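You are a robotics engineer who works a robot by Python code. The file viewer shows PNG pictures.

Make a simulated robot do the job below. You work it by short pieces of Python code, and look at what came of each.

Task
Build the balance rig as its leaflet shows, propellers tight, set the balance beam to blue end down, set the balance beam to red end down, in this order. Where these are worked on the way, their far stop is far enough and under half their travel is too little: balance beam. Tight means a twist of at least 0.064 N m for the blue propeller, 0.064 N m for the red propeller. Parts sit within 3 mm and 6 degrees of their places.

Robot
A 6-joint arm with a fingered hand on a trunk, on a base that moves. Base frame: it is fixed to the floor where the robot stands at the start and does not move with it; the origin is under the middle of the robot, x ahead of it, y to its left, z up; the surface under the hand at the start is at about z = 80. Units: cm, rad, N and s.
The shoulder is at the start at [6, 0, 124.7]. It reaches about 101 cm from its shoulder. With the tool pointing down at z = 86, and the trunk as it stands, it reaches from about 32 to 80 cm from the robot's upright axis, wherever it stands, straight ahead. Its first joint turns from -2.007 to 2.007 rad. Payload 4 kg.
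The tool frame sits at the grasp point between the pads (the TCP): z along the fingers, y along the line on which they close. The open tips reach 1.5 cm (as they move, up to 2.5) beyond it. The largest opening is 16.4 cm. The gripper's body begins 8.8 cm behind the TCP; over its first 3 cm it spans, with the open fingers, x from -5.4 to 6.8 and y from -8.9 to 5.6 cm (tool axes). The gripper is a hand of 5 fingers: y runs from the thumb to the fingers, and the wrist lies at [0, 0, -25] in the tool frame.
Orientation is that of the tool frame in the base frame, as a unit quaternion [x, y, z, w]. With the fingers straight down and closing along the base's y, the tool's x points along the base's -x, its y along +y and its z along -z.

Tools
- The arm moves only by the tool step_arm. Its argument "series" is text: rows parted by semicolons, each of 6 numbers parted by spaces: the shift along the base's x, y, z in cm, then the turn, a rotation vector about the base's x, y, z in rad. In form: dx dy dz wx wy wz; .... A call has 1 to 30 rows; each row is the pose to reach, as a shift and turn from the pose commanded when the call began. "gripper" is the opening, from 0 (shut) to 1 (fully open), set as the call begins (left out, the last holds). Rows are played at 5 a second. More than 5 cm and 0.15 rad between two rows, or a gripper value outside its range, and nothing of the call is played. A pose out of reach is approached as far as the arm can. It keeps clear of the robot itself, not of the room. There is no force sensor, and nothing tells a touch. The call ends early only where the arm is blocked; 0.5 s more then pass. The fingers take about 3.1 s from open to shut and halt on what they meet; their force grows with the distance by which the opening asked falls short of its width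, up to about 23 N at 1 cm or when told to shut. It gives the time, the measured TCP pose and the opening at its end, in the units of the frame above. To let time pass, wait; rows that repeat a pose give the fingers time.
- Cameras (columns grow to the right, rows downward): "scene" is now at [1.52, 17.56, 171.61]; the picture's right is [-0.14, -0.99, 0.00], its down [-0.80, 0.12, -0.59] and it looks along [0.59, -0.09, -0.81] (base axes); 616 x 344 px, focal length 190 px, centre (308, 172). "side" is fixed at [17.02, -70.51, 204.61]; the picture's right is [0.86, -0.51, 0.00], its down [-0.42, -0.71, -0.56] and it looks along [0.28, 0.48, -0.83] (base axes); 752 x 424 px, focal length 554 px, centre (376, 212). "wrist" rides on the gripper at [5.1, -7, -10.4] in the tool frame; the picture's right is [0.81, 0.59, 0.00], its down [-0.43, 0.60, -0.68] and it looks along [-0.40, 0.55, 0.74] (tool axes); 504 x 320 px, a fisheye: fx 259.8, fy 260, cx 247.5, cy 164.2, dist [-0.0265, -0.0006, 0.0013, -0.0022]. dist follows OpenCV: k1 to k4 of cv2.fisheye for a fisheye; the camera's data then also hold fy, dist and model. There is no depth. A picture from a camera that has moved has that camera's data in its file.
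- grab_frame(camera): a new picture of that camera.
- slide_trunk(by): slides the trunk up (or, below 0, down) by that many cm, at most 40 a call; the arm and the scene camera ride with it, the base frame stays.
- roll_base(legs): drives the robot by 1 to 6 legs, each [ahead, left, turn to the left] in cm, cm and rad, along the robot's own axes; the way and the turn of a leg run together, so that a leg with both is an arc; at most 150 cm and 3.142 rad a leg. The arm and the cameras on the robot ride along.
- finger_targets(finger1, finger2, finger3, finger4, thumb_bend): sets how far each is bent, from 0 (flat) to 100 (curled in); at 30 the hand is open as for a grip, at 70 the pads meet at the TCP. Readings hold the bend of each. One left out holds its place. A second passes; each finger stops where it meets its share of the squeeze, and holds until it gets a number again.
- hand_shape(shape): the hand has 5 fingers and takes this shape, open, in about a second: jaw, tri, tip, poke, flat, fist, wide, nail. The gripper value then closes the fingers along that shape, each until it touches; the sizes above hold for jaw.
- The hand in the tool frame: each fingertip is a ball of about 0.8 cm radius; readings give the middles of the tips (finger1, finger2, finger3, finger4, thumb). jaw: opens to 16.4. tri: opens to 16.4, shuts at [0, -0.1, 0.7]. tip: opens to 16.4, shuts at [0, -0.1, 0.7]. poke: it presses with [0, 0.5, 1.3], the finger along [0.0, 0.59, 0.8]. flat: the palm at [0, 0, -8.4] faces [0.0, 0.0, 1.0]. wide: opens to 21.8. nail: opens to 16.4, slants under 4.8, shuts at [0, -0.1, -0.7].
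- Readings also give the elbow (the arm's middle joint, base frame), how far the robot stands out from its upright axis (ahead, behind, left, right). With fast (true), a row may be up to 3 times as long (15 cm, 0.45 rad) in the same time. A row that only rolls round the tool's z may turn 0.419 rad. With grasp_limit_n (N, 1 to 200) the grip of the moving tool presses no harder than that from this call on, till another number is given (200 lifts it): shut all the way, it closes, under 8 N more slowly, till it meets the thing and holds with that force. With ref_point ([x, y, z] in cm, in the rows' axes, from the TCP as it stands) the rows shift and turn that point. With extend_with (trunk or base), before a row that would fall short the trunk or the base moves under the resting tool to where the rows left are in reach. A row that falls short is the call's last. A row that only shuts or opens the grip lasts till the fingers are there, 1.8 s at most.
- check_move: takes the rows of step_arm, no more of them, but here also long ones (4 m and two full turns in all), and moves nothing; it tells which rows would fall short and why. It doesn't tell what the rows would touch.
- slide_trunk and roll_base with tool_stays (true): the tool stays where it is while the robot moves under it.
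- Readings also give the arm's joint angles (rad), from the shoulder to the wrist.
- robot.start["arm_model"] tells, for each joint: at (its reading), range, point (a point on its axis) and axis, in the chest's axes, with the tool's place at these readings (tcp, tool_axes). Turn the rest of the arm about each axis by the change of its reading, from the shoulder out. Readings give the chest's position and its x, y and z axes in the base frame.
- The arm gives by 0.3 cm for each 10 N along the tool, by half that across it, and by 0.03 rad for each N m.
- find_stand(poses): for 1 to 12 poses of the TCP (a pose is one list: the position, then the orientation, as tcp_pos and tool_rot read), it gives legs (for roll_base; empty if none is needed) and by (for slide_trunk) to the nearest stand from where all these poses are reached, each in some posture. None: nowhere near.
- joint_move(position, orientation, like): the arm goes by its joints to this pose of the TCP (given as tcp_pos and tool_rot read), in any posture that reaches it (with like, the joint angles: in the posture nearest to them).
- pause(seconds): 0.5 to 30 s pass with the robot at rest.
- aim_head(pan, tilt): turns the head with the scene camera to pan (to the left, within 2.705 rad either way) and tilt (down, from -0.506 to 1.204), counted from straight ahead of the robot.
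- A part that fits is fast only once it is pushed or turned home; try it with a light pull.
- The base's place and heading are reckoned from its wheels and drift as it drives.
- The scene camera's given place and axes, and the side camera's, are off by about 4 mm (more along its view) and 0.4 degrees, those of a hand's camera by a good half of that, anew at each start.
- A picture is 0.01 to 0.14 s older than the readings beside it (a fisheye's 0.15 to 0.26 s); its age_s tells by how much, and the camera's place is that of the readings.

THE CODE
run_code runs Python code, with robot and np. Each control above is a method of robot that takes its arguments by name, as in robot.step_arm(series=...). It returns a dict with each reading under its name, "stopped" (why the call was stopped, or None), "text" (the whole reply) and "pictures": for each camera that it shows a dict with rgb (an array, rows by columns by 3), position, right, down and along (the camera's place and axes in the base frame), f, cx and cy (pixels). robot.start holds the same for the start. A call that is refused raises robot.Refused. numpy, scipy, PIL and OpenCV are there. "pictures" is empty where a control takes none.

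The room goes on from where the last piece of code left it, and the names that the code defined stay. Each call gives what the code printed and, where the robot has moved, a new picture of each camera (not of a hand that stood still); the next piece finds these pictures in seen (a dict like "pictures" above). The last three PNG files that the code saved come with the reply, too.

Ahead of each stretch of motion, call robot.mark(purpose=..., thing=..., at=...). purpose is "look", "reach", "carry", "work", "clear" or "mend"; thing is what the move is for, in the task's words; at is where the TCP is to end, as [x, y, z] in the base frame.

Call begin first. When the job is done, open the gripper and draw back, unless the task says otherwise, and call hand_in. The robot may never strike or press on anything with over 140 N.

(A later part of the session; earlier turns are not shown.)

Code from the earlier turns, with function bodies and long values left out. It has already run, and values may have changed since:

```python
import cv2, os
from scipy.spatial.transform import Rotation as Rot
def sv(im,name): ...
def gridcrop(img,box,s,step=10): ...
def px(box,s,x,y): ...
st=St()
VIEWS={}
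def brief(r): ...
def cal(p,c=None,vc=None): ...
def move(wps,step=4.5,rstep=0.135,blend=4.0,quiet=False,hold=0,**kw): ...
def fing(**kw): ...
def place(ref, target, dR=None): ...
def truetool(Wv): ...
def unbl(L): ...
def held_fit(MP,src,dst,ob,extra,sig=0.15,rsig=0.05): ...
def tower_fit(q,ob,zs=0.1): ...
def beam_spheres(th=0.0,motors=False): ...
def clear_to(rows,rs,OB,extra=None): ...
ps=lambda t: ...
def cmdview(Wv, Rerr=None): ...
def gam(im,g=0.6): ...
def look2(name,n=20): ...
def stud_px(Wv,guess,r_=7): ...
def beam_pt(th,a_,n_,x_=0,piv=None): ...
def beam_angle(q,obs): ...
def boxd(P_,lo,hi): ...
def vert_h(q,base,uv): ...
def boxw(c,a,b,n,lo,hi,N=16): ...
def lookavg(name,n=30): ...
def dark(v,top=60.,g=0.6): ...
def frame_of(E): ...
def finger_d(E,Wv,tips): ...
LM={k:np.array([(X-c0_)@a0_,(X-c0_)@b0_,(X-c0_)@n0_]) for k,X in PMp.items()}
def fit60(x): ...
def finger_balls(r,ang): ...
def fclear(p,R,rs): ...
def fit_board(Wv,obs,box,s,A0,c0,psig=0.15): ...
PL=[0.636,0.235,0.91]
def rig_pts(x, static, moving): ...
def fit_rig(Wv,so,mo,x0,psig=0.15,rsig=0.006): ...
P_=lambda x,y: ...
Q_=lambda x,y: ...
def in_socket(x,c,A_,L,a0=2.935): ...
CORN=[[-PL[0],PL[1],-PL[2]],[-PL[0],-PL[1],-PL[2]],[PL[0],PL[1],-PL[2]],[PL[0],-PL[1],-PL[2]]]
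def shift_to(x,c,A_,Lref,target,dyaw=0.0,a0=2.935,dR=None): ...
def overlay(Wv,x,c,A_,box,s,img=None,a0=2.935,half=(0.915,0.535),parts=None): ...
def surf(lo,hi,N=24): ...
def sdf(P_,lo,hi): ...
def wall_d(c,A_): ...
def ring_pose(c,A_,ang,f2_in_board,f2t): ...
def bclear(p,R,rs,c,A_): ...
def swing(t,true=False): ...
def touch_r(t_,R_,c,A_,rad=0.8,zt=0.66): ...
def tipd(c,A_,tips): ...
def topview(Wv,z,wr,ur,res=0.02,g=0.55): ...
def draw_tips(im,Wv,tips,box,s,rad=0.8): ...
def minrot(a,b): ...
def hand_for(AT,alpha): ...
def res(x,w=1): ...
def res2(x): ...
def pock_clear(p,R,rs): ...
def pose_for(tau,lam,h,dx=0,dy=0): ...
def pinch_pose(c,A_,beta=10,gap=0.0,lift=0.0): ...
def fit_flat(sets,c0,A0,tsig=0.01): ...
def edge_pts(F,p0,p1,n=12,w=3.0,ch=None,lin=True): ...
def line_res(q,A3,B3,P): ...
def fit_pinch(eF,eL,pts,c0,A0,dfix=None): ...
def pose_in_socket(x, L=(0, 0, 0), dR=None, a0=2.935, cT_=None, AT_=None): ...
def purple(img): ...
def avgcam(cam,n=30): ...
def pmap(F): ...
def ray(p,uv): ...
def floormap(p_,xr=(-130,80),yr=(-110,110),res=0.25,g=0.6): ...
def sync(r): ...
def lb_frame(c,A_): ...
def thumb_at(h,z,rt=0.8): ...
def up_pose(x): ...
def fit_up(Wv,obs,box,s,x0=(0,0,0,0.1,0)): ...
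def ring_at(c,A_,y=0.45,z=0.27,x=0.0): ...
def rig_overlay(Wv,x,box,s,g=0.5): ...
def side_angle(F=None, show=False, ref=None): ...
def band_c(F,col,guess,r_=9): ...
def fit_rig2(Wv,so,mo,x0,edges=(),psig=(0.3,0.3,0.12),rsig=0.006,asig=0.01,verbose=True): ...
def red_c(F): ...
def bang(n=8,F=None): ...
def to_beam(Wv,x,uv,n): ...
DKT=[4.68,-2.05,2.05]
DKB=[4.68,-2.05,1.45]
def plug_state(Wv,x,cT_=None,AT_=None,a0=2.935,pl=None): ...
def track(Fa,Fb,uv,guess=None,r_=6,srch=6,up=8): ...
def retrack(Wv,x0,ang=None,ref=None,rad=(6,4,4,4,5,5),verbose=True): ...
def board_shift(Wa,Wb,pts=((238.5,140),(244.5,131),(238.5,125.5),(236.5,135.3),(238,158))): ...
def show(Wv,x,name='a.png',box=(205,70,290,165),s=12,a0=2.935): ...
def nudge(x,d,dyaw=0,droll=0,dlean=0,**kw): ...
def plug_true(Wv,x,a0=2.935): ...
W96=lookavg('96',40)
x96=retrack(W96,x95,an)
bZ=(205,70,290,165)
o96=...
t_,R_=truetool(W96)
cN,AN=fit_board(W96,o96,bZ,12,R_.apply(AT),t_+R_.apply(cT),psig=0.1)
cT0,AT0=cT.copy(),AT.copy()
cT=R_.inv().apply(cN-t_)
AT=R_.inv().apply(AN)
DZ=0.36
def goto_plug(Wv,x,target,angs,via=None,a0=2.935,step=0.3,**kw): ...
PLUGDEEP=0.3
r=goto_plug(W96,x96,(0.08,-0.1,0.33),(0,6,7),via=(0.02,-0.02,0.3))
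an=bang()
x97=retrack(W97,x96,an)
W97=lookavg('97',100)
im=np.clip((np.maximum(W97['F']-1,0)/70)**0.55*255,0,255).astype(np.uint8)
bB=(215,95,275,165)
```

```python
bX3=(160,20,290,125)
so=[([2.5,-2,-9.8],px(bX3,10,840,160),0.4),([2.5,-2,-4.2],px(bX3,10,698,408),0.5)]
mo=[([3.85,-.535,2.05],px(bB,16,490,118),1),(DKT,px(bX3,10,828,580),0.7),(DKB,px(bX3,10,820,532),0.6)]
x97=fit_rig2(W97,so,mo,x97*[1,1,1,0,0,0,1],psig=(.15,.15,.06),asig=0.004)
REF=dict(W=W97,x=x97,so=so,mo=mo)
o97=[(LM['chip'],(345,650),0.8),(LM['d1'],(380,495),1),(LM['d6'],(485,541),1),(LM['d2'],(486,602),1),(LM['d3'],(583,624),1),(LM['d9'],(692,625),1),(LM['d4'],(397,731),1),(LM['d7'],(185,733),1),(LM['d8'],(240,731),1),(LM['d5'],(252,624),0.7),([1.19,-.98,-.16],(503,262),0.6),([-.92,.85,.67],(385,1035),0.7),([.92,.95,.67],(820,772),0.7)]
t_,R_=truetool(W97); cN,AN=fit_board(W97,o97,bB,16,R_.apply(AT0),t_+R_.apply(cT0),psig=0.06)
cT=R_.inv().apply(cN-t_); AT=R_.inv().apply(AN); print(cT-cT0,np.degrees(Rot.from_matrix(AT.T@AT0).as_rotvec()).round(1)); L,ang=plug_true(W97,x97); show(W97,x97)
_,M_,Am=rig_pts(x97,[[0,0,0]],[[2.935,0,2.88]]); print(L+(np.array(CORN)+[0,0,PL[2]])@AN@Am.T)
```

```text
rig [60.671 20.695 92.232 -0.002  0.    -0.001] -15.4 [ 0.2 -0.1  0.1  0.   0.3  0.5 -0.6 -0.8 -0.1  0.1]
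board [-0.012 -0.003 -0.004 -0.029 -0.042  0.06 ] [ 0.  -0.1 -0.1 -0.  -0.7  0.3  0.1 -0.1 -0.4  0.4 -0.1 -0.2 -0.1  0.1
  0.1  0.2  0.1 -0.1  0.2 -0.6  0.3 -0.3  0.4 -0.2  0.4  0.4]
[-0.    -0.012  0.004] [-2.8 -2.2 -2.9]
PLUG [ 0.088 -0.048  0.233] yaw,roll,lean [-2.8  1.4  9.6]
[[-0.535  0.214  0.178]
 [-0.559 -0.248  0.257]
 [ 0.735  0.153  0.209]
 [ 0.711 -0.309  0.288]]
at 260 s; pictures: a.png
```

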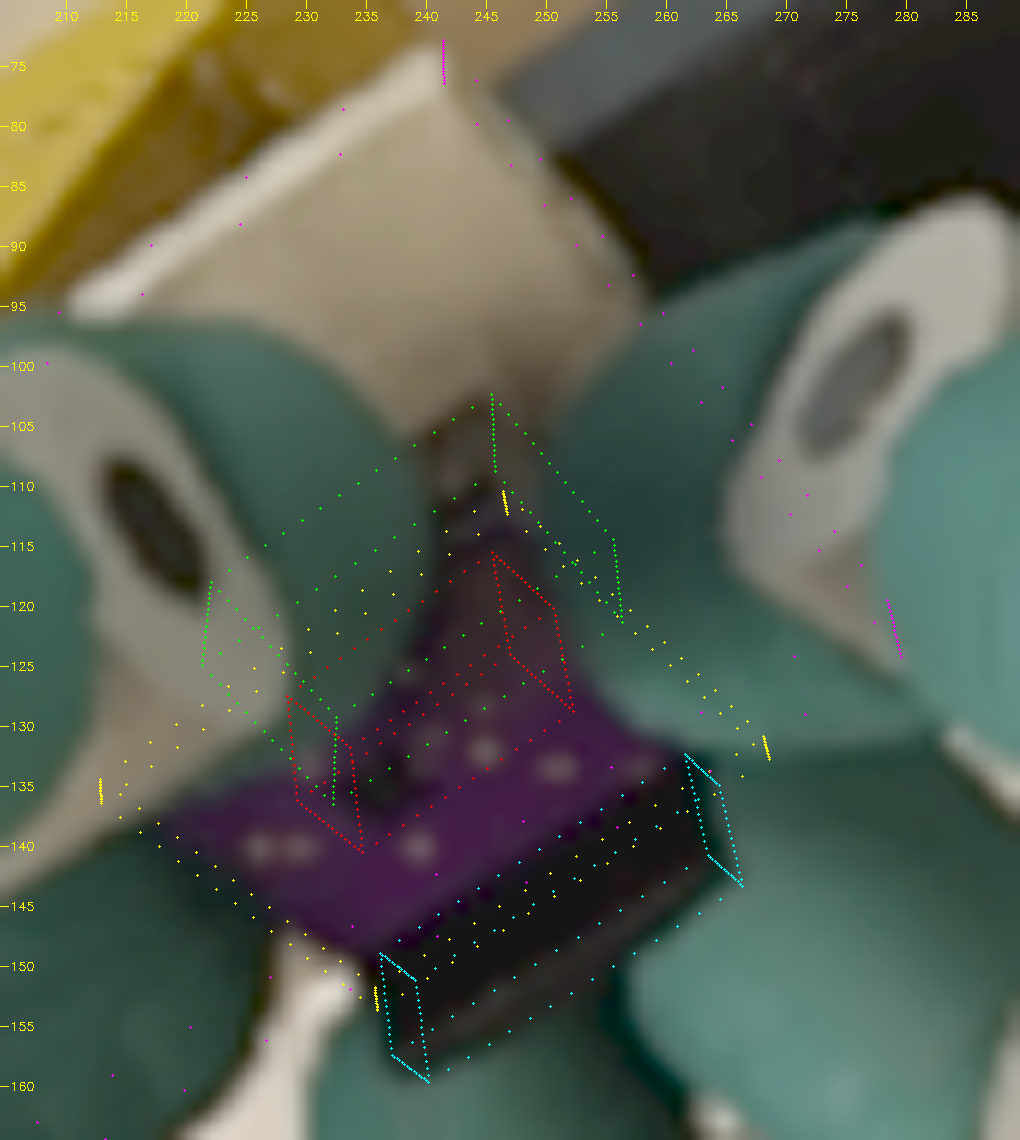

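```python
BP=[px(bB,16,*o[1]) for o in o97]; BL=[o[0] for o in o97]; BW=[o[2] for o in o97]; BREF=W97
def reboard(Wv,psig=0.05,verbose=True):
    global cT,AT
    ob=[]
    for L_,uv,w_ in zip(BL,BP,BW):
        u2,sc=track(BREF['F'],Wv['F'],uv,r_=3,srch=4)
        ob.append((L_,(u2[0]+0.5,u2[1]+0.5),w_*(1 if sc>0.85 else 0.3 if sc>0.7 else 0.02)))
    t_,R_=truetool(Wv); cN,AN=fit_board(Wv,ob,(0,0),1,R_.apply(AT),t_+R_.apply(cT),psig=psig)
    c2,A2=R_.inv().apply(cN-t_),R_.inv().apply(AN); print('in hand moved',(c2-cT).round(2),np.degrees(Rot.from_matrix(A2.T@AT).as_rotvec()).round(1)); cT,AT=c2,A2
def check(name,xprev,n=50):
    Wv=lookavg(name,n); an=bang(); print('BEAM',an); x=retrack(Wv,xprev,an); reboard(Wv); L,ang=plug_true(Wv,x); show(Wv,x)
    t_,R_=truetool(Wv); _,M_,Am=rig_pts(x,[[0,0,0]],[[2.935,0,2.88]]); print((L+(np.array(CORN)+[0,0,PL[2]])@R_.apply(AT)@Am.T).round(2).tolist()); return Wv,x
r=goto_plug(W97,x97,(0.06,-0.08,0.22),(0,5.5,9)); brief(r)
W98,x98=check('98',x97)
```

```text
PLUG [ 0.088 -0.048  0.233] yaw,roll,lean [-2.8  1.4  9.6]
t 260.6 tcp [53.8, 37.4, 96.65] rot [0.644, 0.761, -0.044, 0.064] open 0.72 stopped None
  err [-0.483  0.296  0.074] rot err(mrad) [ 4.176 -1.598 10.105] joints [-0.721, 0.843, 0.0, 1.45, -0.175, 0.923, 0.661]
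  bend [64.0, 66.0, 66.0, 64.0, 64.0] tips [[1.84, -0.59, 0.79], [0.87, 1.15, 0.78], [-0.76, 1.18, 0.81], [-1.8, -0.57, 0.81], [-0.07, -1.88, 0.64]]
camtool err [-0.474  0.046  0.009] [4.942 0.123 8.402]
BEAM -15.43
scores [0.98, 0.98, 0.98, 0.99, 0.95]
rig [60.663 20.839 92.19   0.001  0.    -0.002] -15.4 [-0.  -0.  -0.1  0.3  0.4  0.2 -0.4 -0.8 -0.2  0.2]
board [-0.001  0.005 -0.001 -0.034 -0.036 -0.015] [ 0.1 -0.5  0.1 -0.1 -0.3  0.   0.3 -0.2 -0.3  0.4 -0.1 -0.1 -0.2  0.2
  0.   0.2  0.  -0.1  0.1 -1.  -0.1  0.3  0.3 -0.   0.5  0.2]
in hand moved [ 0.01 -0.    0.  ] [-1.6 -2.3  1.1]
PLUG [-0.101 -0.05   0.213] yaw,roll,lean [0.8 3.1 7.4]
[[-0.74, 0.17, 0.15], [-0.73, -0.29, 0.21], [0.53, 0.19, 0.22], [0.54, -0.27, 0.28]]
at 261 s; pictures: scene, wrist, side, a.png
```

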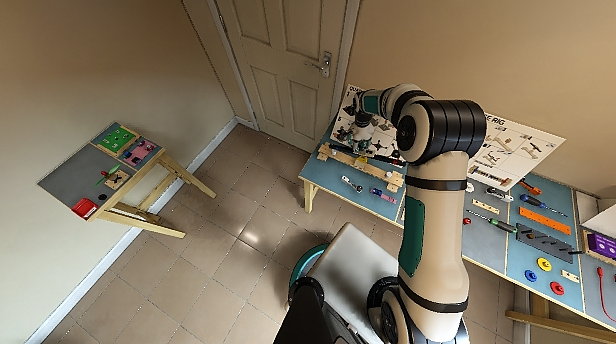

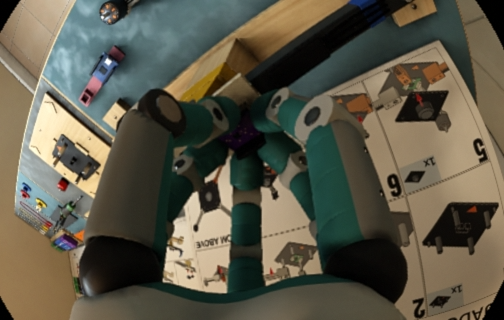

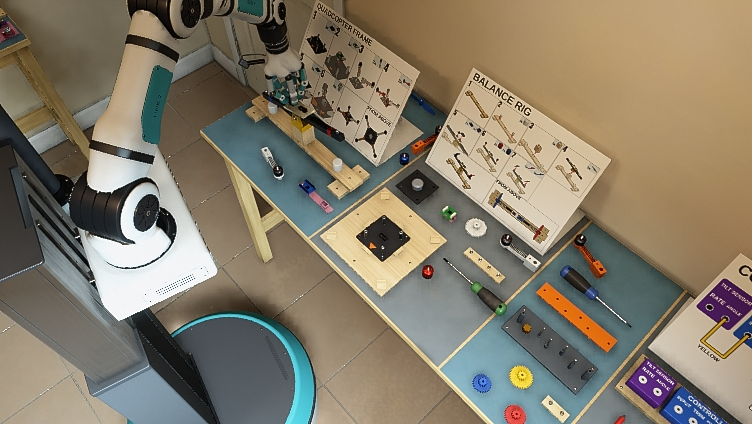

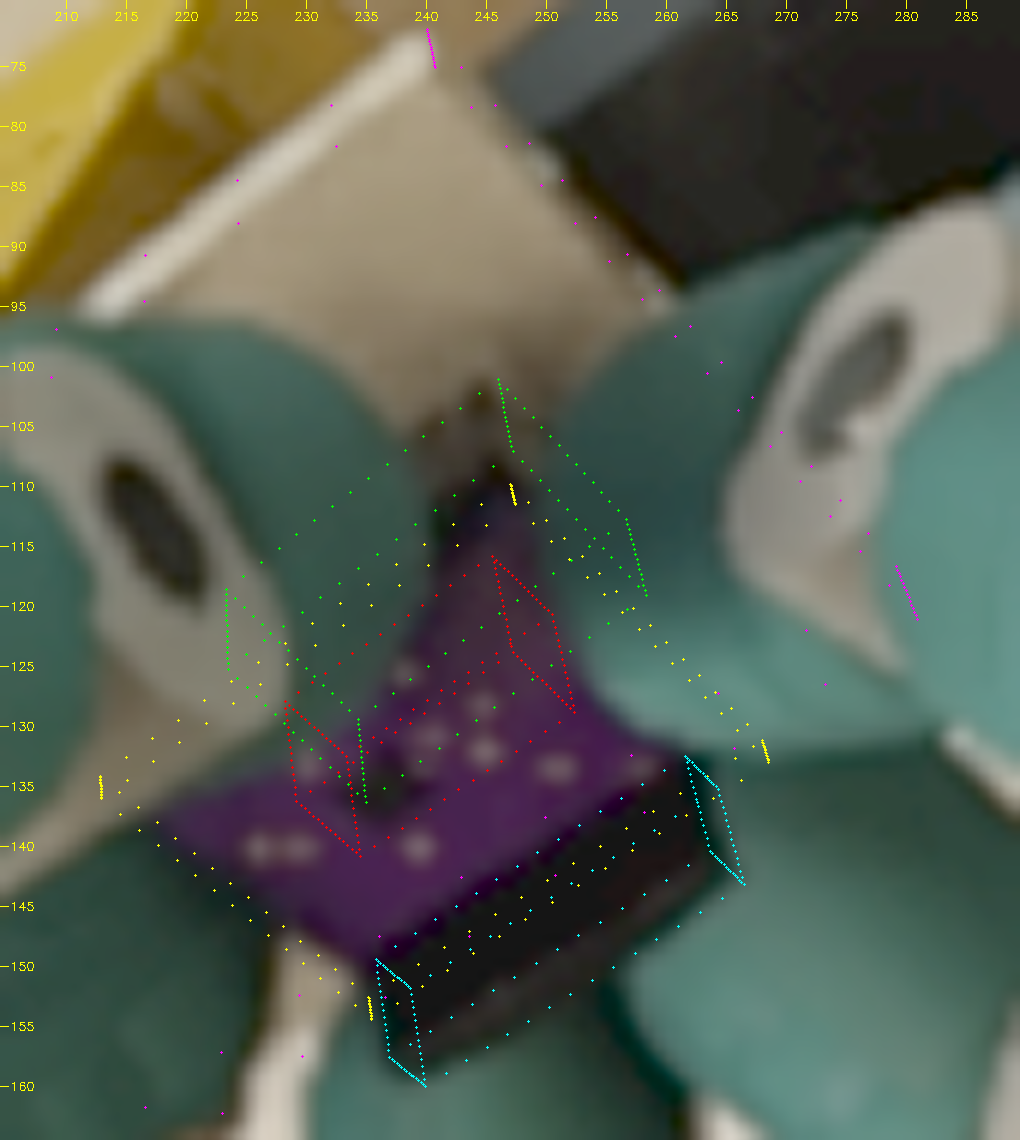

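```python
t_,R_=truetool(W97); cT=R_.inv().apply(cN-t_); AT=R_.inv().apply(AN)
def moved(Wv):
    d=np.array([track(BREF['F'],Wv['F'],uv,r_=3,srch=4)[0]-uv for uv in [BP[i] for i in (3,4,6,7,8,11,12)]]); print('dots shift',d.round(1).tolist()); return np.abs(np.median(d,0)).max()>0.35 or np.abs(d).max()>0.9
def check(name,xprev,n=50):
    Wv=lookavg(name,n); an=bang(); print('BEAM',an); x=retrack(Wv,xprev,an)
    if moved(Wv): reboard(Wv)
    L,ang=plug_true(Wv,x); show(Wv,x)
    t_,R_=truetool(Wv); _,M_,Am=rig_pts(x,[[0,0,0]],[[2.935,0,2.88]]); print((L+(np.array(CORN)+[0,0,PL[2]])@R_.apply(AT)@Am.T).round(2).tolist()); return Wv,x
BW[10]=0.05
L,ang=plug_true(W98,x98)
r=goto_plug(W98,x98,(0.07,-0.07,0.12),ang); brief(r)
W99,x99=check('99',x98)
```

```text
PLUG [-0.071 -0.072  0.218] yaw,roll,lean [-0.4  5.4  8.7]
PLUG [-0.071 -0.072  0.218] yaw,roll,lean [-0.4  5.4  8.7]
t 261.3 tcp [53.84, 37.41, 96.62] rot [0.644, 0.761, -0.044, 0.064] open 0.72 stopped None
  err [-0.423  0.198  0.176] rot err(mrad) [ 4.176 -1.598 10.105] joints [-0.721, 0.845, 0.0, 1.449, -0.175, 0.925, 0.661]
  bend [64.0, 66.0, 66.0, 64.0, 64.0] tips [[1.84, -0.59, 0.79], [0.87, 1.15, 0.78], [-0.76, 1.18, 0.81], [-1.8, -0.57, 0.81], [-0.07, -1.88, 0.64]]
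camtool err [-0.421 -0.047  0.111] [4.954 0.156 8.995]
BEAM -15.39
scores [0.98, 0.97, 0.98, 0.98, 0.93]
rig [60.662 20.764 92.182 -0.002 -0.    -0.   ] -15.4 [ 0.  -0.   0.4 -0.4  0.1  0.3 -0.3 -0.7 -0.1  0.2]
dots shift [[0.0, 0.0], [0.0, 0.0], [0.0, 0.0], [0.0, 0.0], [0.0, 0.0], [-0.1, 0.0], [0.0, 0.0]]
PLUG [ 0.132 -0.064  0.156] yaw,roll,lean [-0.3  5.5  8.7]
[[-0.5, 0.17, 0.06], [-0.51, -0.29, 0.13], [0.77, 0.16, 0.18], [0.76, -0.3, 0.25]]
at 261 s; pictures: scene, wrist, side, a.png
```

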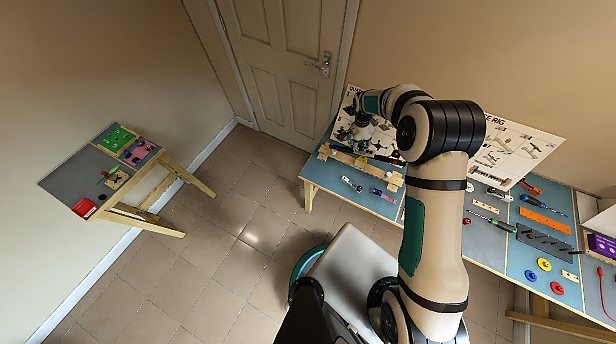

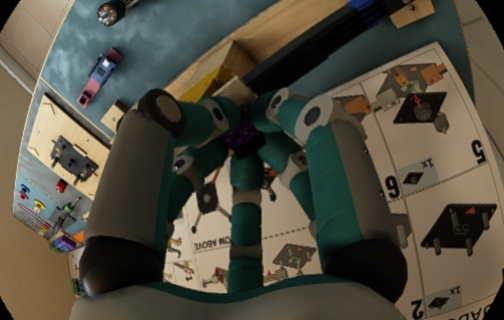

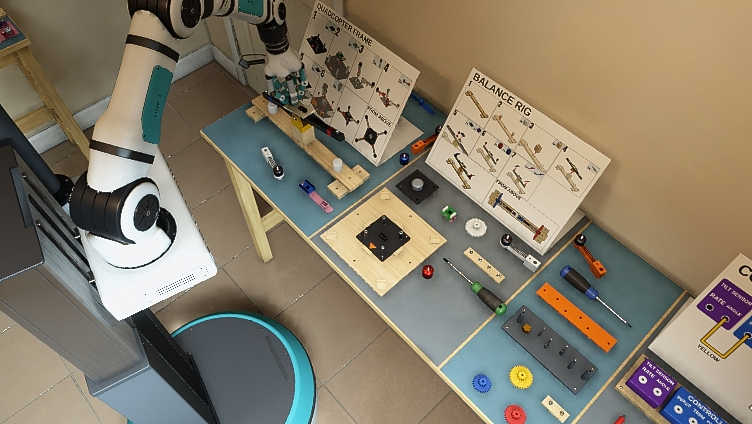

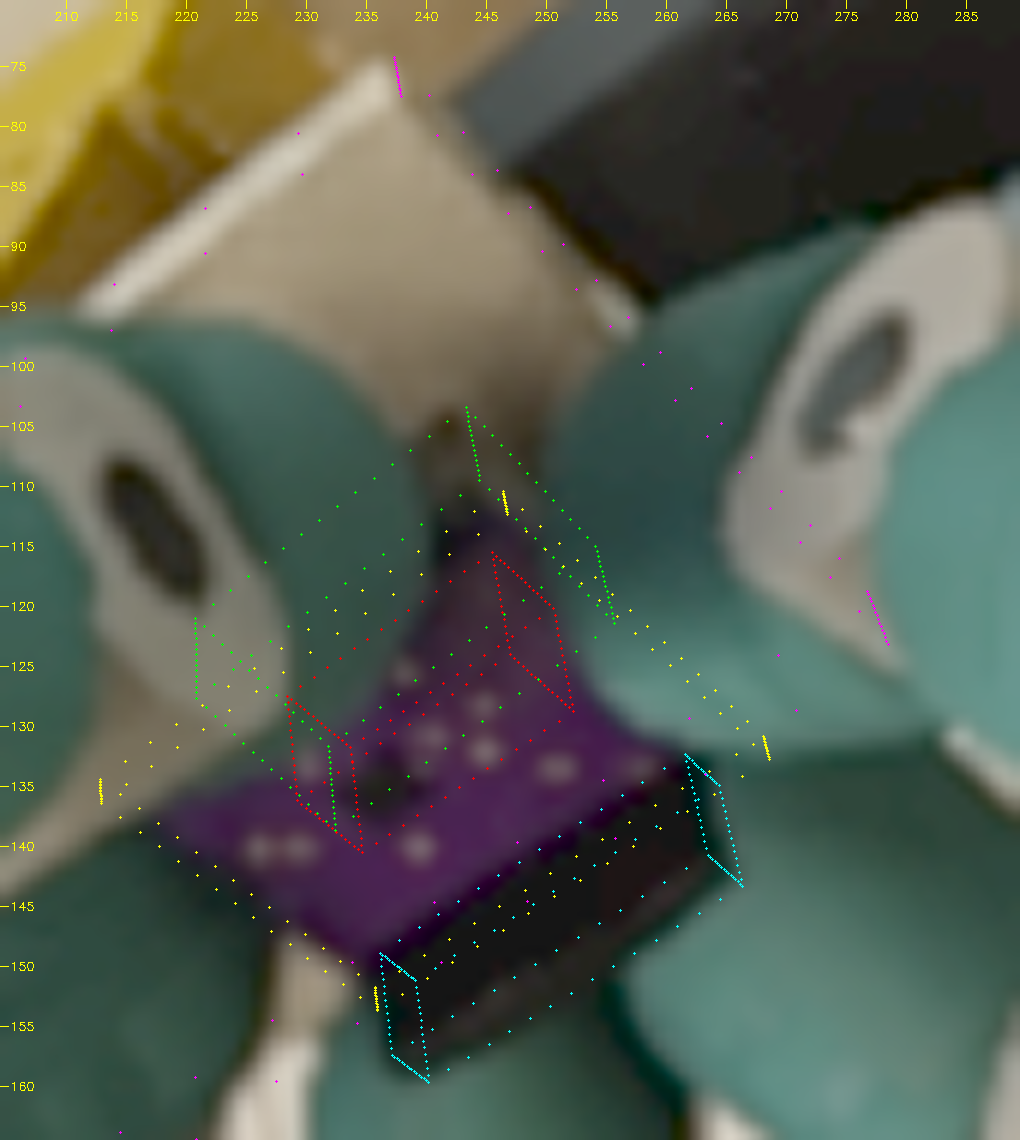

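```python
r=nudge(x99,(-0.08,0.03,-0.16)); brief(r)
W100,x100=check('100',x99)
```

```text
t 262.0 tcp [53.95, 37.12, 96.31] rot [0.644, 0.761, -0.044, 0.064] open 0.72 stopped None
  err [-0.367  0.019 -0.001] rot err(mrad) [ 4.176 -1.598 10.105] joints [-0.719, 0.846, 0.0, 1.45, -0.175, 0.92, 0.661]
  bend [64.0, 66.0, 66.0, 64.0, 64.0] tips [[1.84, -0.59, 0.79], [0.87, 1.15, 0.78], [-0.83, 1.25, 0.78], [-1.8, -0.57, 0.81], [-0.07, -1.88, 0.64]]
camtool err [-0.478 -0.025  0.163] [4.584 1.734 9.449]
BEAM -15.63
scores [0.97, 0.97, 0.98, 0.96, 0.93]
rig [60.672 20.696 92.171 -0.002 -0.    -0.001] -15.7 [ 0.  -0.1  0.4 -0.3  0.3  0.4 -0.4 -0.7 -0.2  0.2]
dots shift [[0.0, 0.0], [0.0, 0.0], [0.0, 0.0], [0.0, 0.0], [0.1, 0.0], [-0.1, -0.1], [0.1, 0.1]]
PLUG [ 0.101 -0.05   0.04 ] yaw,roll,lean [-0.4  5.8  8.8]
[[-0.53, 0.19, -0.06], [-0.54, -0.28, 0.01], [0.74, 0.18, 0.07], [0.73, -0.29, 0.14]]
at 262 s; pictures: scene, wrist, side, a.png
```

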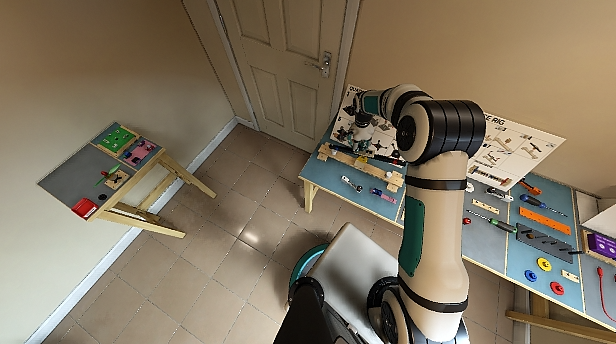

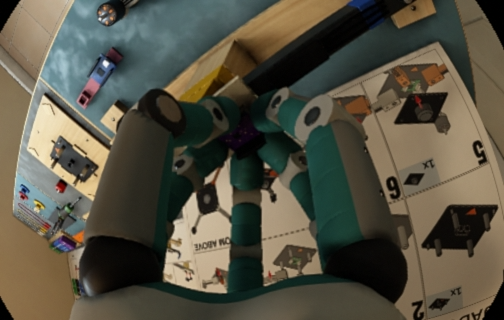

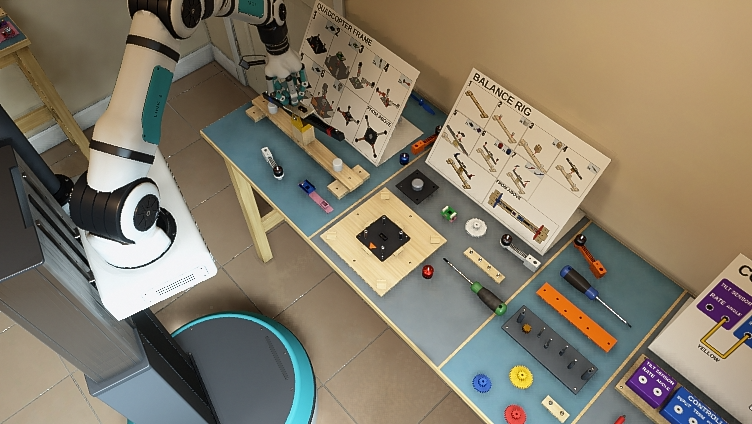

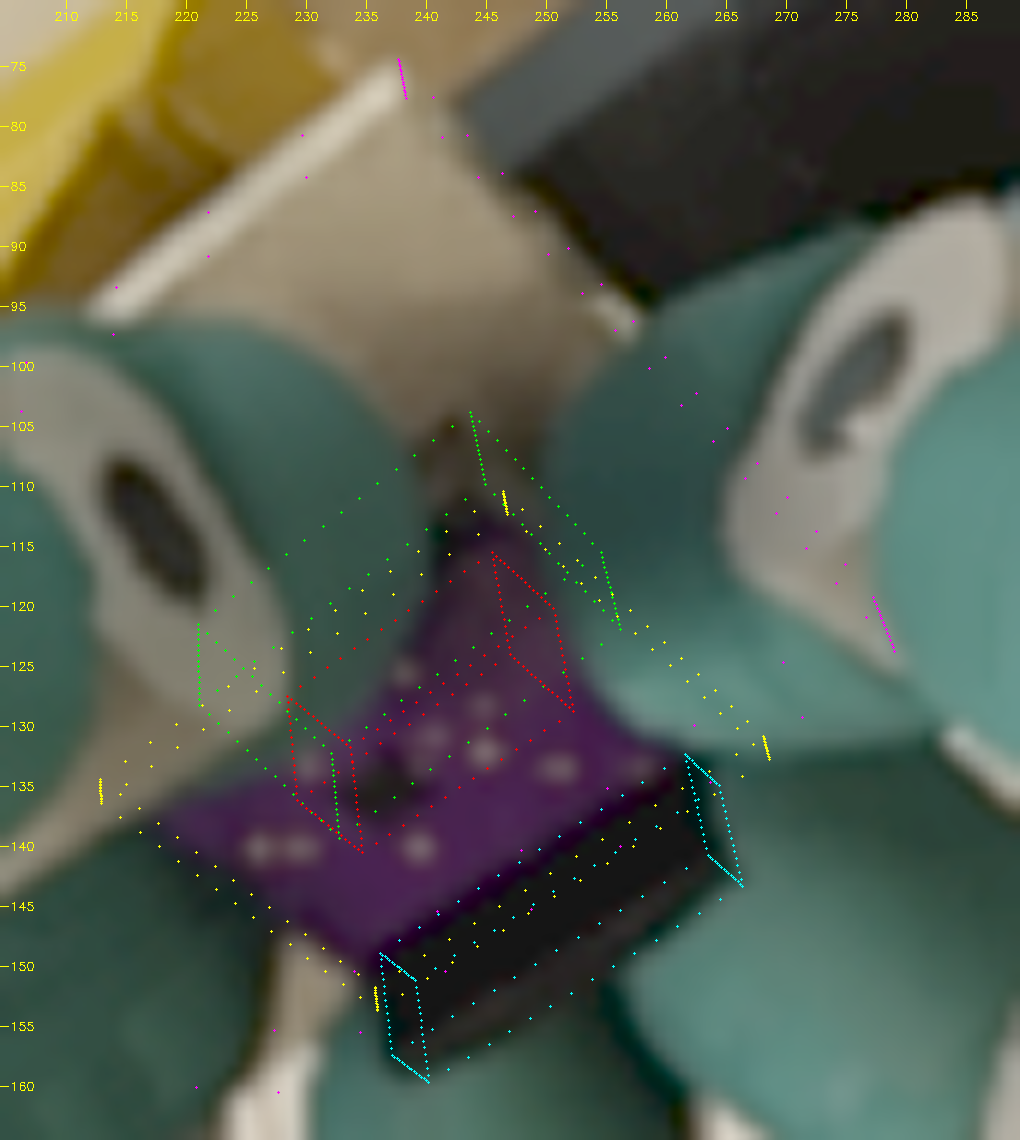

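```python
_,M_,Am=rig_pts(x100,[[0,0,0]],[[0,0,0]])
r=move([(st.p+np.array([0,-0.08,0.05])@Am,st.R),(st.p+np.array([-0.02,-0.17,0.03])@Am,st.R),(st.p+np.array([-0.04,-0.16,-0.1])@Am,st.R)],step=0.1,blend=0,hold=2)
W101,x101=check('101',x100)
```

```text
t 263.9 tcp [53.75, 37.19, 96.41] rot [0.644, 0.761, -0.044, 0.064] open 0.69 stopped None
  err [-0.425  0.187  0.184] rot err(mrad) [ 4.176 -1.598 10.105] joints [-0.721, 0.845, 0.0, 1.454, -0.175, 0.918, 0.661]
  bend [65.0, 68.0, 68.0, 65.0, 65.0] tips [[1.65, -0.75, 0.7], [0.9, 0.94, 0.63], [-0.72, 0.96, 0.65], [-1.59, -0.36, 0.66], [0.0, -2.22, 0.83]]
camtool err [-0.339  0.144  0.206] [3.841 2.494 8.105]
BEAM -20.67
scores [0.98, 0.97, 0.73, 0.96, 0.94]
rig [60.591 20.599 92.188 -0.002  0.002  0.   ] -20.7 [ 0.1  0.1  0.6 -0.1  0.   0.1 -0.1 -0.4 -0.1  0.8]
dots shift [[-0.4, -2.6], [2.2, -4.0], [4.0, 4.0], [4.0, -4.0], [-4.0, 0.9], [-0.6, 1.9], [-4.0, 4.0]]
board [ 0.01   0.014  0.004  0.326 -0.211  0.157] [ 0.1  0.1 -0.1 -0.1  0.   0.1  0.   0.1 -0.1  0.1 -1.3  0.9 -0.1 -0.1
 -0.   0.   0.1 -0.   0.1  0.  -0.   0.   0.  -0.5  0.1 -0.1]
in hand moved [ 0.01  0.01 -0.01] [-16.2  16.5  -6.4]
PLUG [0.154 0.14  0.298] yaw,roll,lean [ -9.5  24.2 -10.2]
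[[-0.4, 0.47, 0.07], [-0.43, 0.0, -0.01], [0.74, 0.28, 0.61], [0.7, -0.19, 0.53]]
at 264 s; pictures: scene, wrist, side, a.png
```

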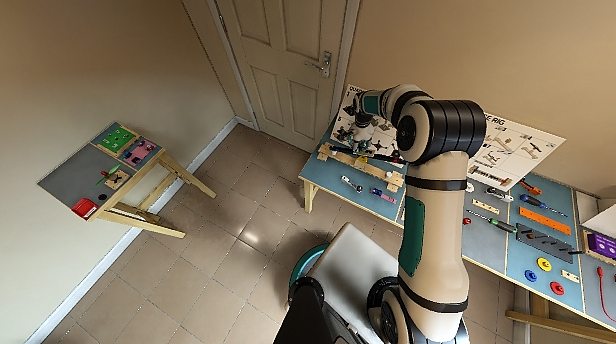

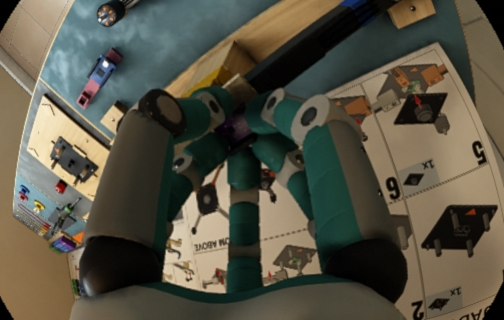

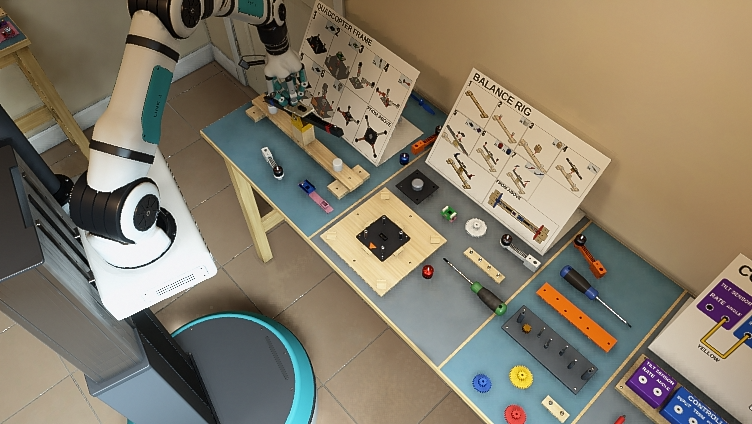

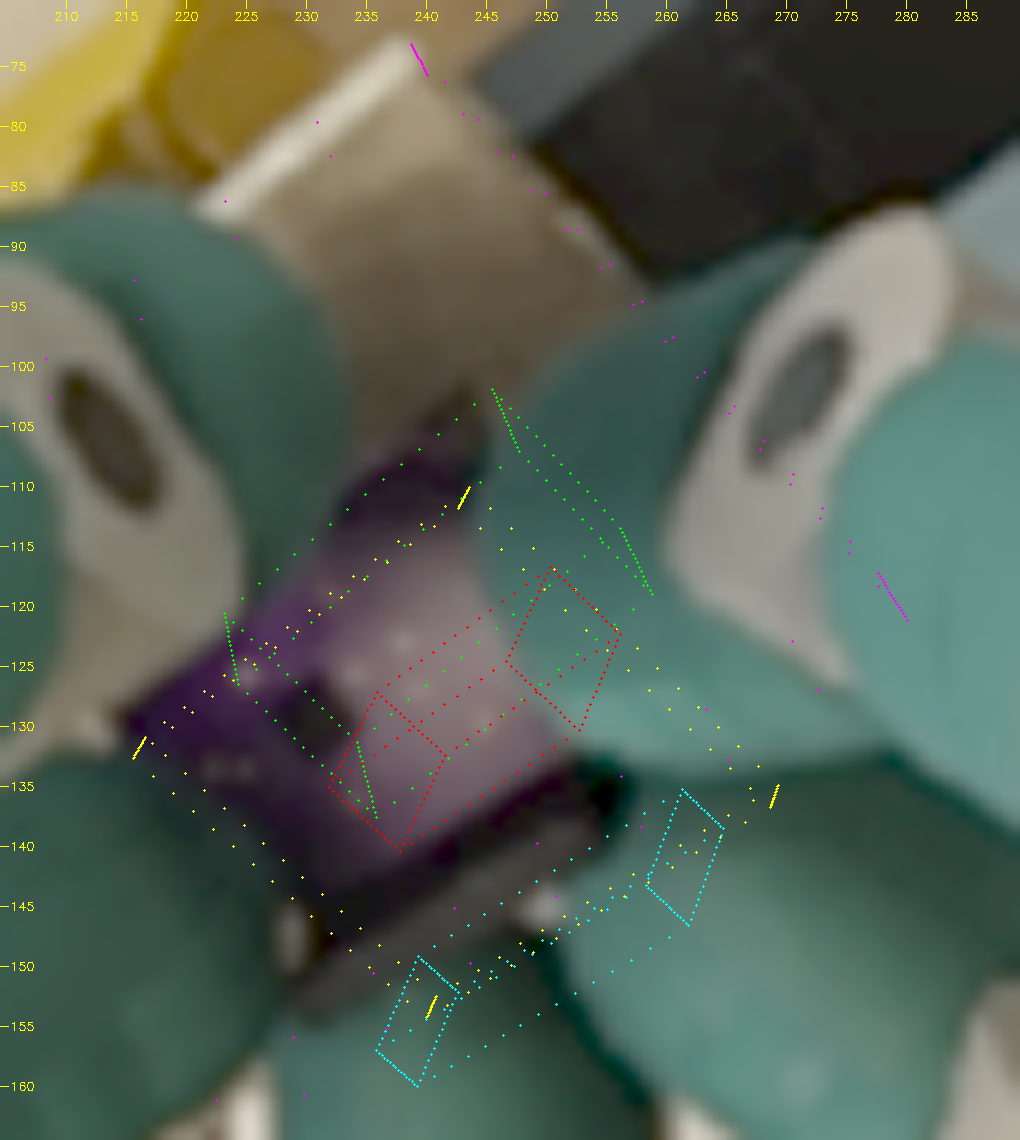

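```python
W101=lookavg('101',100)
im=np.clip((np.maximum(W101['F']-1,0)/90)**0.55*255,0,255).astype(np.uint8)
bB2=(208,95,268,162); sv(gridcrop(im,bB2,17,5),'a.png')
```

```text
camtool err [-0.339  0.144  0.206] [3.841 2.494 8.105]
at 264 s; pictures: a.png
```

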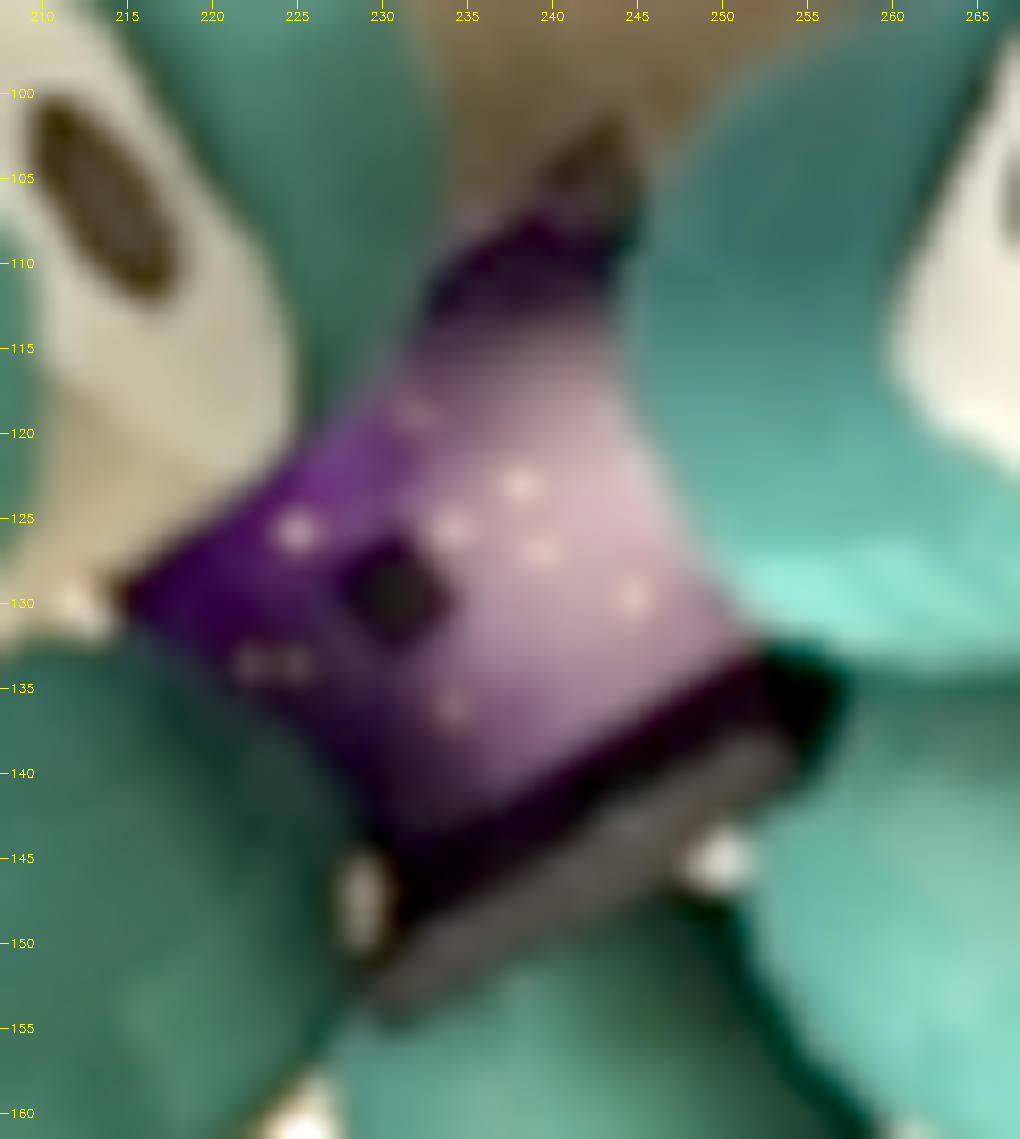

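```python
o101=[(LM['chip'],(397,595),1),(LM['d1'],(415,412),0.8),(LM['d6'],(520,485),1),(LM['d2'],(540,552),1),(LM['d3'],(633,595),1),(LM['d4'],(452,709),1),(LM['d7'],(256,664),1),(LM['d8'],(296,664),1),(LM['d5'],(297,532),1),([-.92,.95,.67],(388,1025),0.7),([.92,.95,.67],(808,785),0.6),([-.92,.68,.67],(362,975),0.4),([.92,.68,.67],(770,730),0.5),([-.92,.68,0],(385,850),0.3)]
t_,R_=truetool(W97); cTa=R_.inv().apply(cN-t_); ATa=R_.inv().apply(AN)
t_,R_=truetool(W101); tips=np.array(VIEWS['101']['r']['fingertips'])
c1,A1=fit_board(W101,o101,bB2,17,R_.apply(ATa),t_+R_.apply(cTa),psig=0.5)
cT=R_.inv().apply(c1-t_); AT=R_.inv().apply(A1); print('in hand',cT,cT-cTa,np.degrees(Rot.from_matrix(AT.T@ATa).as_rotvec()).round(1))
mo=[([3.85,-.535,2.05],px(bB2,17,622,105),1),(DKT,px(bZ,12,420,72),0.7),(DKB,px(bZ,12,402,35),0.6)]
x101=fit_rig2(W101,[],mo,x101,psig=(.06,.06,.04),asig=0.004)
L,ang=plug_true(W101,x101); show(W101,x101)
_,M_,Am=rig_pts(x101,[[0,0,0]],[[2.935,0,2.88]]); print((L+(np.array(CORN)+[0,0,PL[2]])@A1@Am.T).round(2).tolist())
finger_d(np.array([c1,c1+A1[2],c1+A1[0]]),W101,tips)
b=c1-PL[2]*A1[2]; d=(b-cal(W101)['position']); print('ray',(d@Am.T/-(d@Am[2])).round(2))
```

```text
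board [-0.214 -0.285 -0.316  0.249 -0.32   0.098] [-0.1 -0.4  0.1 -0.1 -0.1  0.1 -0.2  0.3 -0.2  0.9 -0.  -0.6 -0.6  0.
  0.1  0.2  0.5 -0.3  0.8  0.2  0.4  0.  -0.2 -0.  -0.2 -0.2  0.5  0.2]
in hand [-0.188 -0.557  1.31 ] [-0.195 -0.261  0.347] [-21.   11.1  -2.3]
rig [60.527 20.585 92.179 -0.    -0.     0.001] -20.7 [ 0.5  0.5 -0.2 -0.4 -0.1  0. ]
PLUG [-0.036  0.003 -0.097] yaw,roll,lean [ -4.2  19.7 -12.8]
[[-0.63, 0.28, -0.26], [-0.63, -0.18, -0.37], [0.56, 0.19, 0.17], [0.56, -0.27, 0.07]]
f1 [1.92 0.1  0.32] pcb 0.8 hdr 1.16 plug 1.34
f2 [0.99 1.69 0.17] pcb 0.73 hdr 0.75 plug 1.44
f3 [-0.6   1.58  0.42] pcb 0.73 hdr 0.63 plug 1.37
f4 [-1.31  0.22  0.82] pcb 0.83 hdr 0.62 plug 1.17
th [ 0.44 -1.5   0.77] pcb 0.93 hdr 2.18 plug 1.49
ray [-0.21  0.46 -1.  ]
at 264 s; pictures: a.png
```

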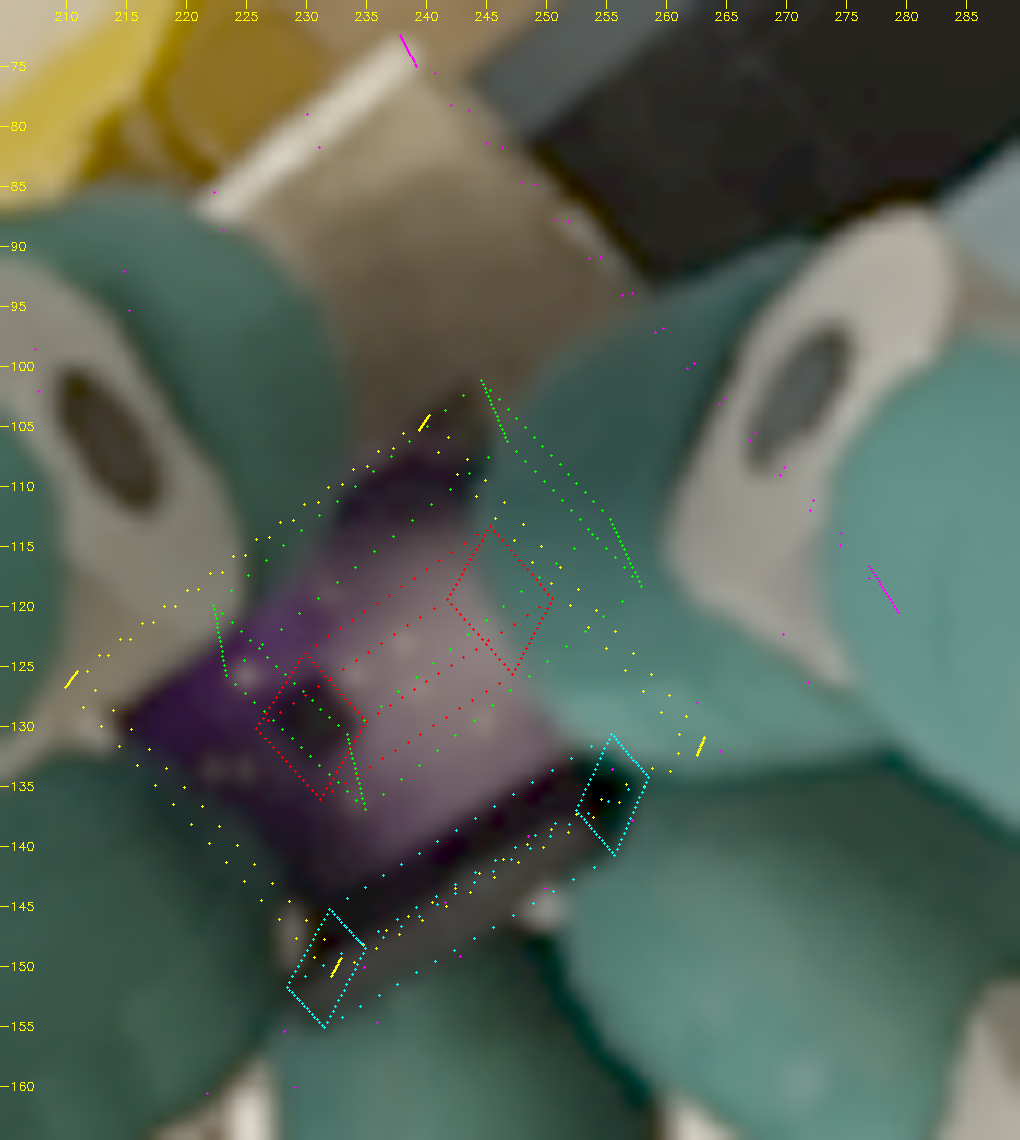

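```python
fing(finger1=62,finger2=65,finger3=65,finger4=62,thumb_bend=61)
W102=lookavg('102',80); print('beam',bang())
im=np.clip((np.maximum(W102['F']-1,0)/110)**0.55*255,0,255).astype(np.uint8)
_,M_,Am=rig_pts(x101,[[0,0,0]],[[2.935,0,2.88]])
sv(gridcrop(im,bB2,17,5),'a.png')
```

```text
t 265.1 tcp [53.87, 37.1, 96.3] rot [0.644, 0.761, -0.045, 0.064] open 1.43 stopped None
  err [-0.305  0.097  0.074] rot err(mrad) [ 2.66  -0.303  9.976] joints [-0.721, 0.845, 0.0, 1.454, -0.176, 0.918, 0.661]
  bend [62.0, 65.0, 65.0, 62.0, 61.0] tips [[2.27, -0.79, 0.74], [0.95, 1.39, 0.67], [-1.08, 1.52, 0.69], [-2.31, -0.76, 0.71], [0.03, -2.65, 0.63]]
camtool err [-0.375  0.02   0.261] [2.79  1.367 8.784]
beam -20.77
at 265 s; pictures: scene, wrist, side, a.png
```

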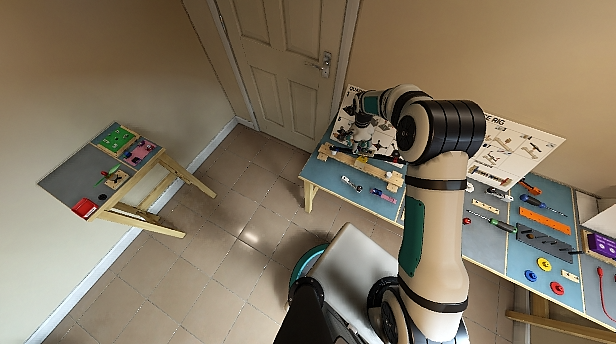

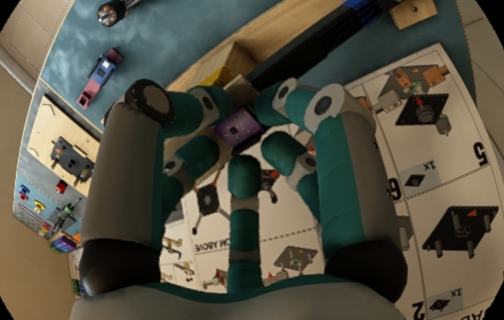

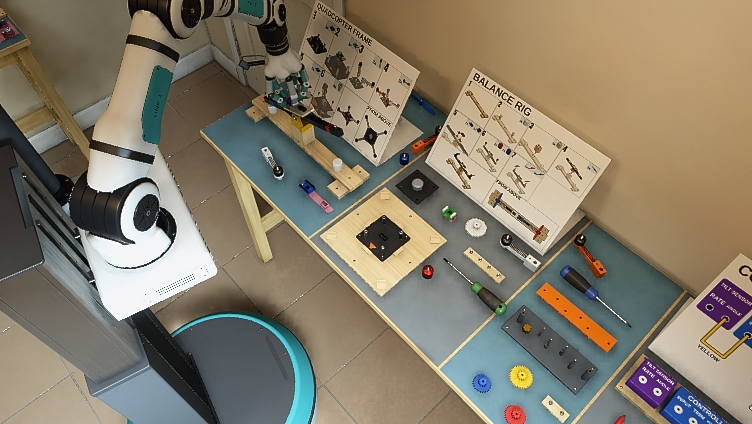

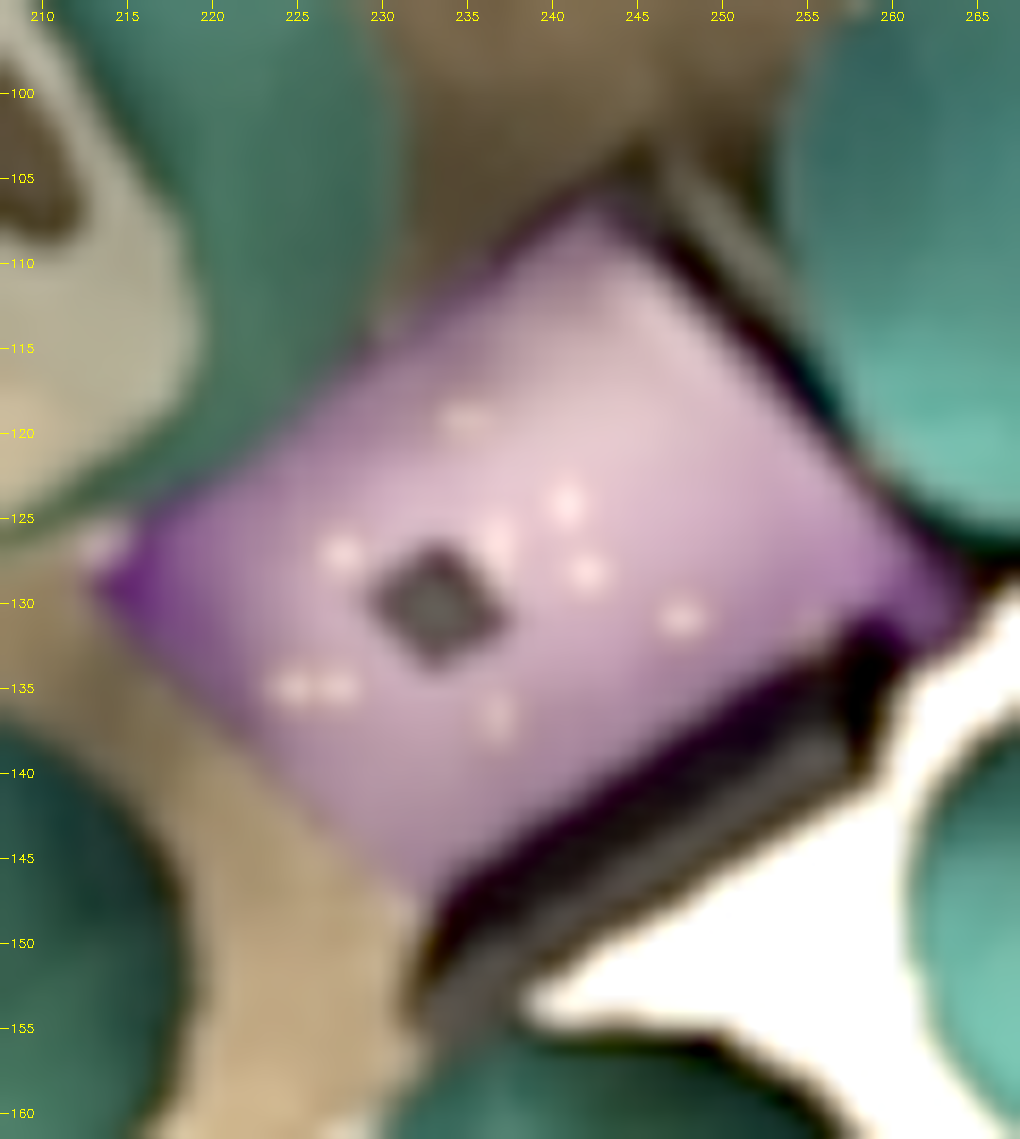

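```python
LMK={'chip':[-0.21,-0.169,0.02],'d1':[0.316,-0.62,0.02],'d6':[0.404,-0.222,0.02],'d2':[0.281,0.007,0.02],'d3':[0.417,0.328,0.02],'d9':[0.724,0.57,0.02],'d4':[-0.341,0.256,0.02],'d7':[-0.872,-0.245,0.02],'d8':[-0.715,-0.133,0.02],'d5':[-0.312,-0.515,0.02]}
o102=[(LMK['chip'],(437,607),1),(LMK['d1'],(462,417),.8),(LMK['d6'],(567,503),1),(LMK['d2'],(588,571),1),(LMK['d3'],(681,618),1),(LMK['d9'],(815,625),1),(LMK['d4'],(497,717),1),(LMK['d7'],(295,688),1),(LMK['d8'],(337,688),1),(LMK['d5'],(341,553),1),([-.92,.95,.67],(450,1058),.6),([.92,.95,.67],(878,783),.6),([-.92,.68,.67],(412,1010),.4)]
an=bang(); print(an)
x102=retrack(W102,x101,an)
c102,A102=fit_board(W102,o102,bB2,17,A1,c1,psig=0.1)
t_,R_=truetool(W102); cT=R_.inv().apply(c102-t_); AT=R_.inv().apply(A102)
L,ang=plug_true(W102,x102)
_,M_,Am=rig_pts(x102,[[0,0,0]],[[2.935,0,2.88]])
print((L+(np.array(CORN)+[0,0,PL[2]])@A102@Am.T).round(2))
print('board axes in beam',(A102@Am.T).round(3),'centre',((c102-M_[0])@Am.T).round(2))
im=overlay(W102,x102,c102,A102,bB2,17); sv(im,'a.png')
sv(gridcrop(gam(W102['rgb'],0.5),(170,40,330,200),6,10),'b.png')
sv(cv2.resize(gam(W102['rgb'],0.7),None,fx=2,fy=2,interpolation=cv2.INTER_CUBIC),'c.png')
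```

```text
-20.78
scores [0.97, 0.99, 0.89, 0.98, 0.93]
rig [60.664 20.659 92.178 -0.001  0.001 -0.001] -20.8 [ 0.2 -0.   0.2  0.  -0.2  0.5 -0.  -0.9 -0.2  0.3]
board [ 0.074  0.144  0.062 -0.06  -0.011 -0.001] [ 0.2 -0.   0.1  0.3 -0.1 -0.3 -0.2 -0.1 -0.1  0.1 -1.   0.1  0.   0.1
 -0.5  0.1  0.2  0.1  0.5 -0.4  0.4 -0.2  0.2  0.1 -0.1 -0.3]
PLUG [-0.068 -0.042 -0.033] yaw,roll,lean [ -4.2  16.5 -12.9]
[[-0.67  0.23 -0.16]
 [-0.68 -0.23 -0.27]
 [ 0.54  0.14  0.2 ]
 [ 0.54 -0.32  0.1 ]]
board axes in beam [[ 0.955 -0.07   0.288]
 [ 0.003  0.975  0.224]
 [-0.296 -0.213  0.931]] centre [-0.26 -0.41  1.17]
at 265 s; pictures: a.png, b.png, c.png
```

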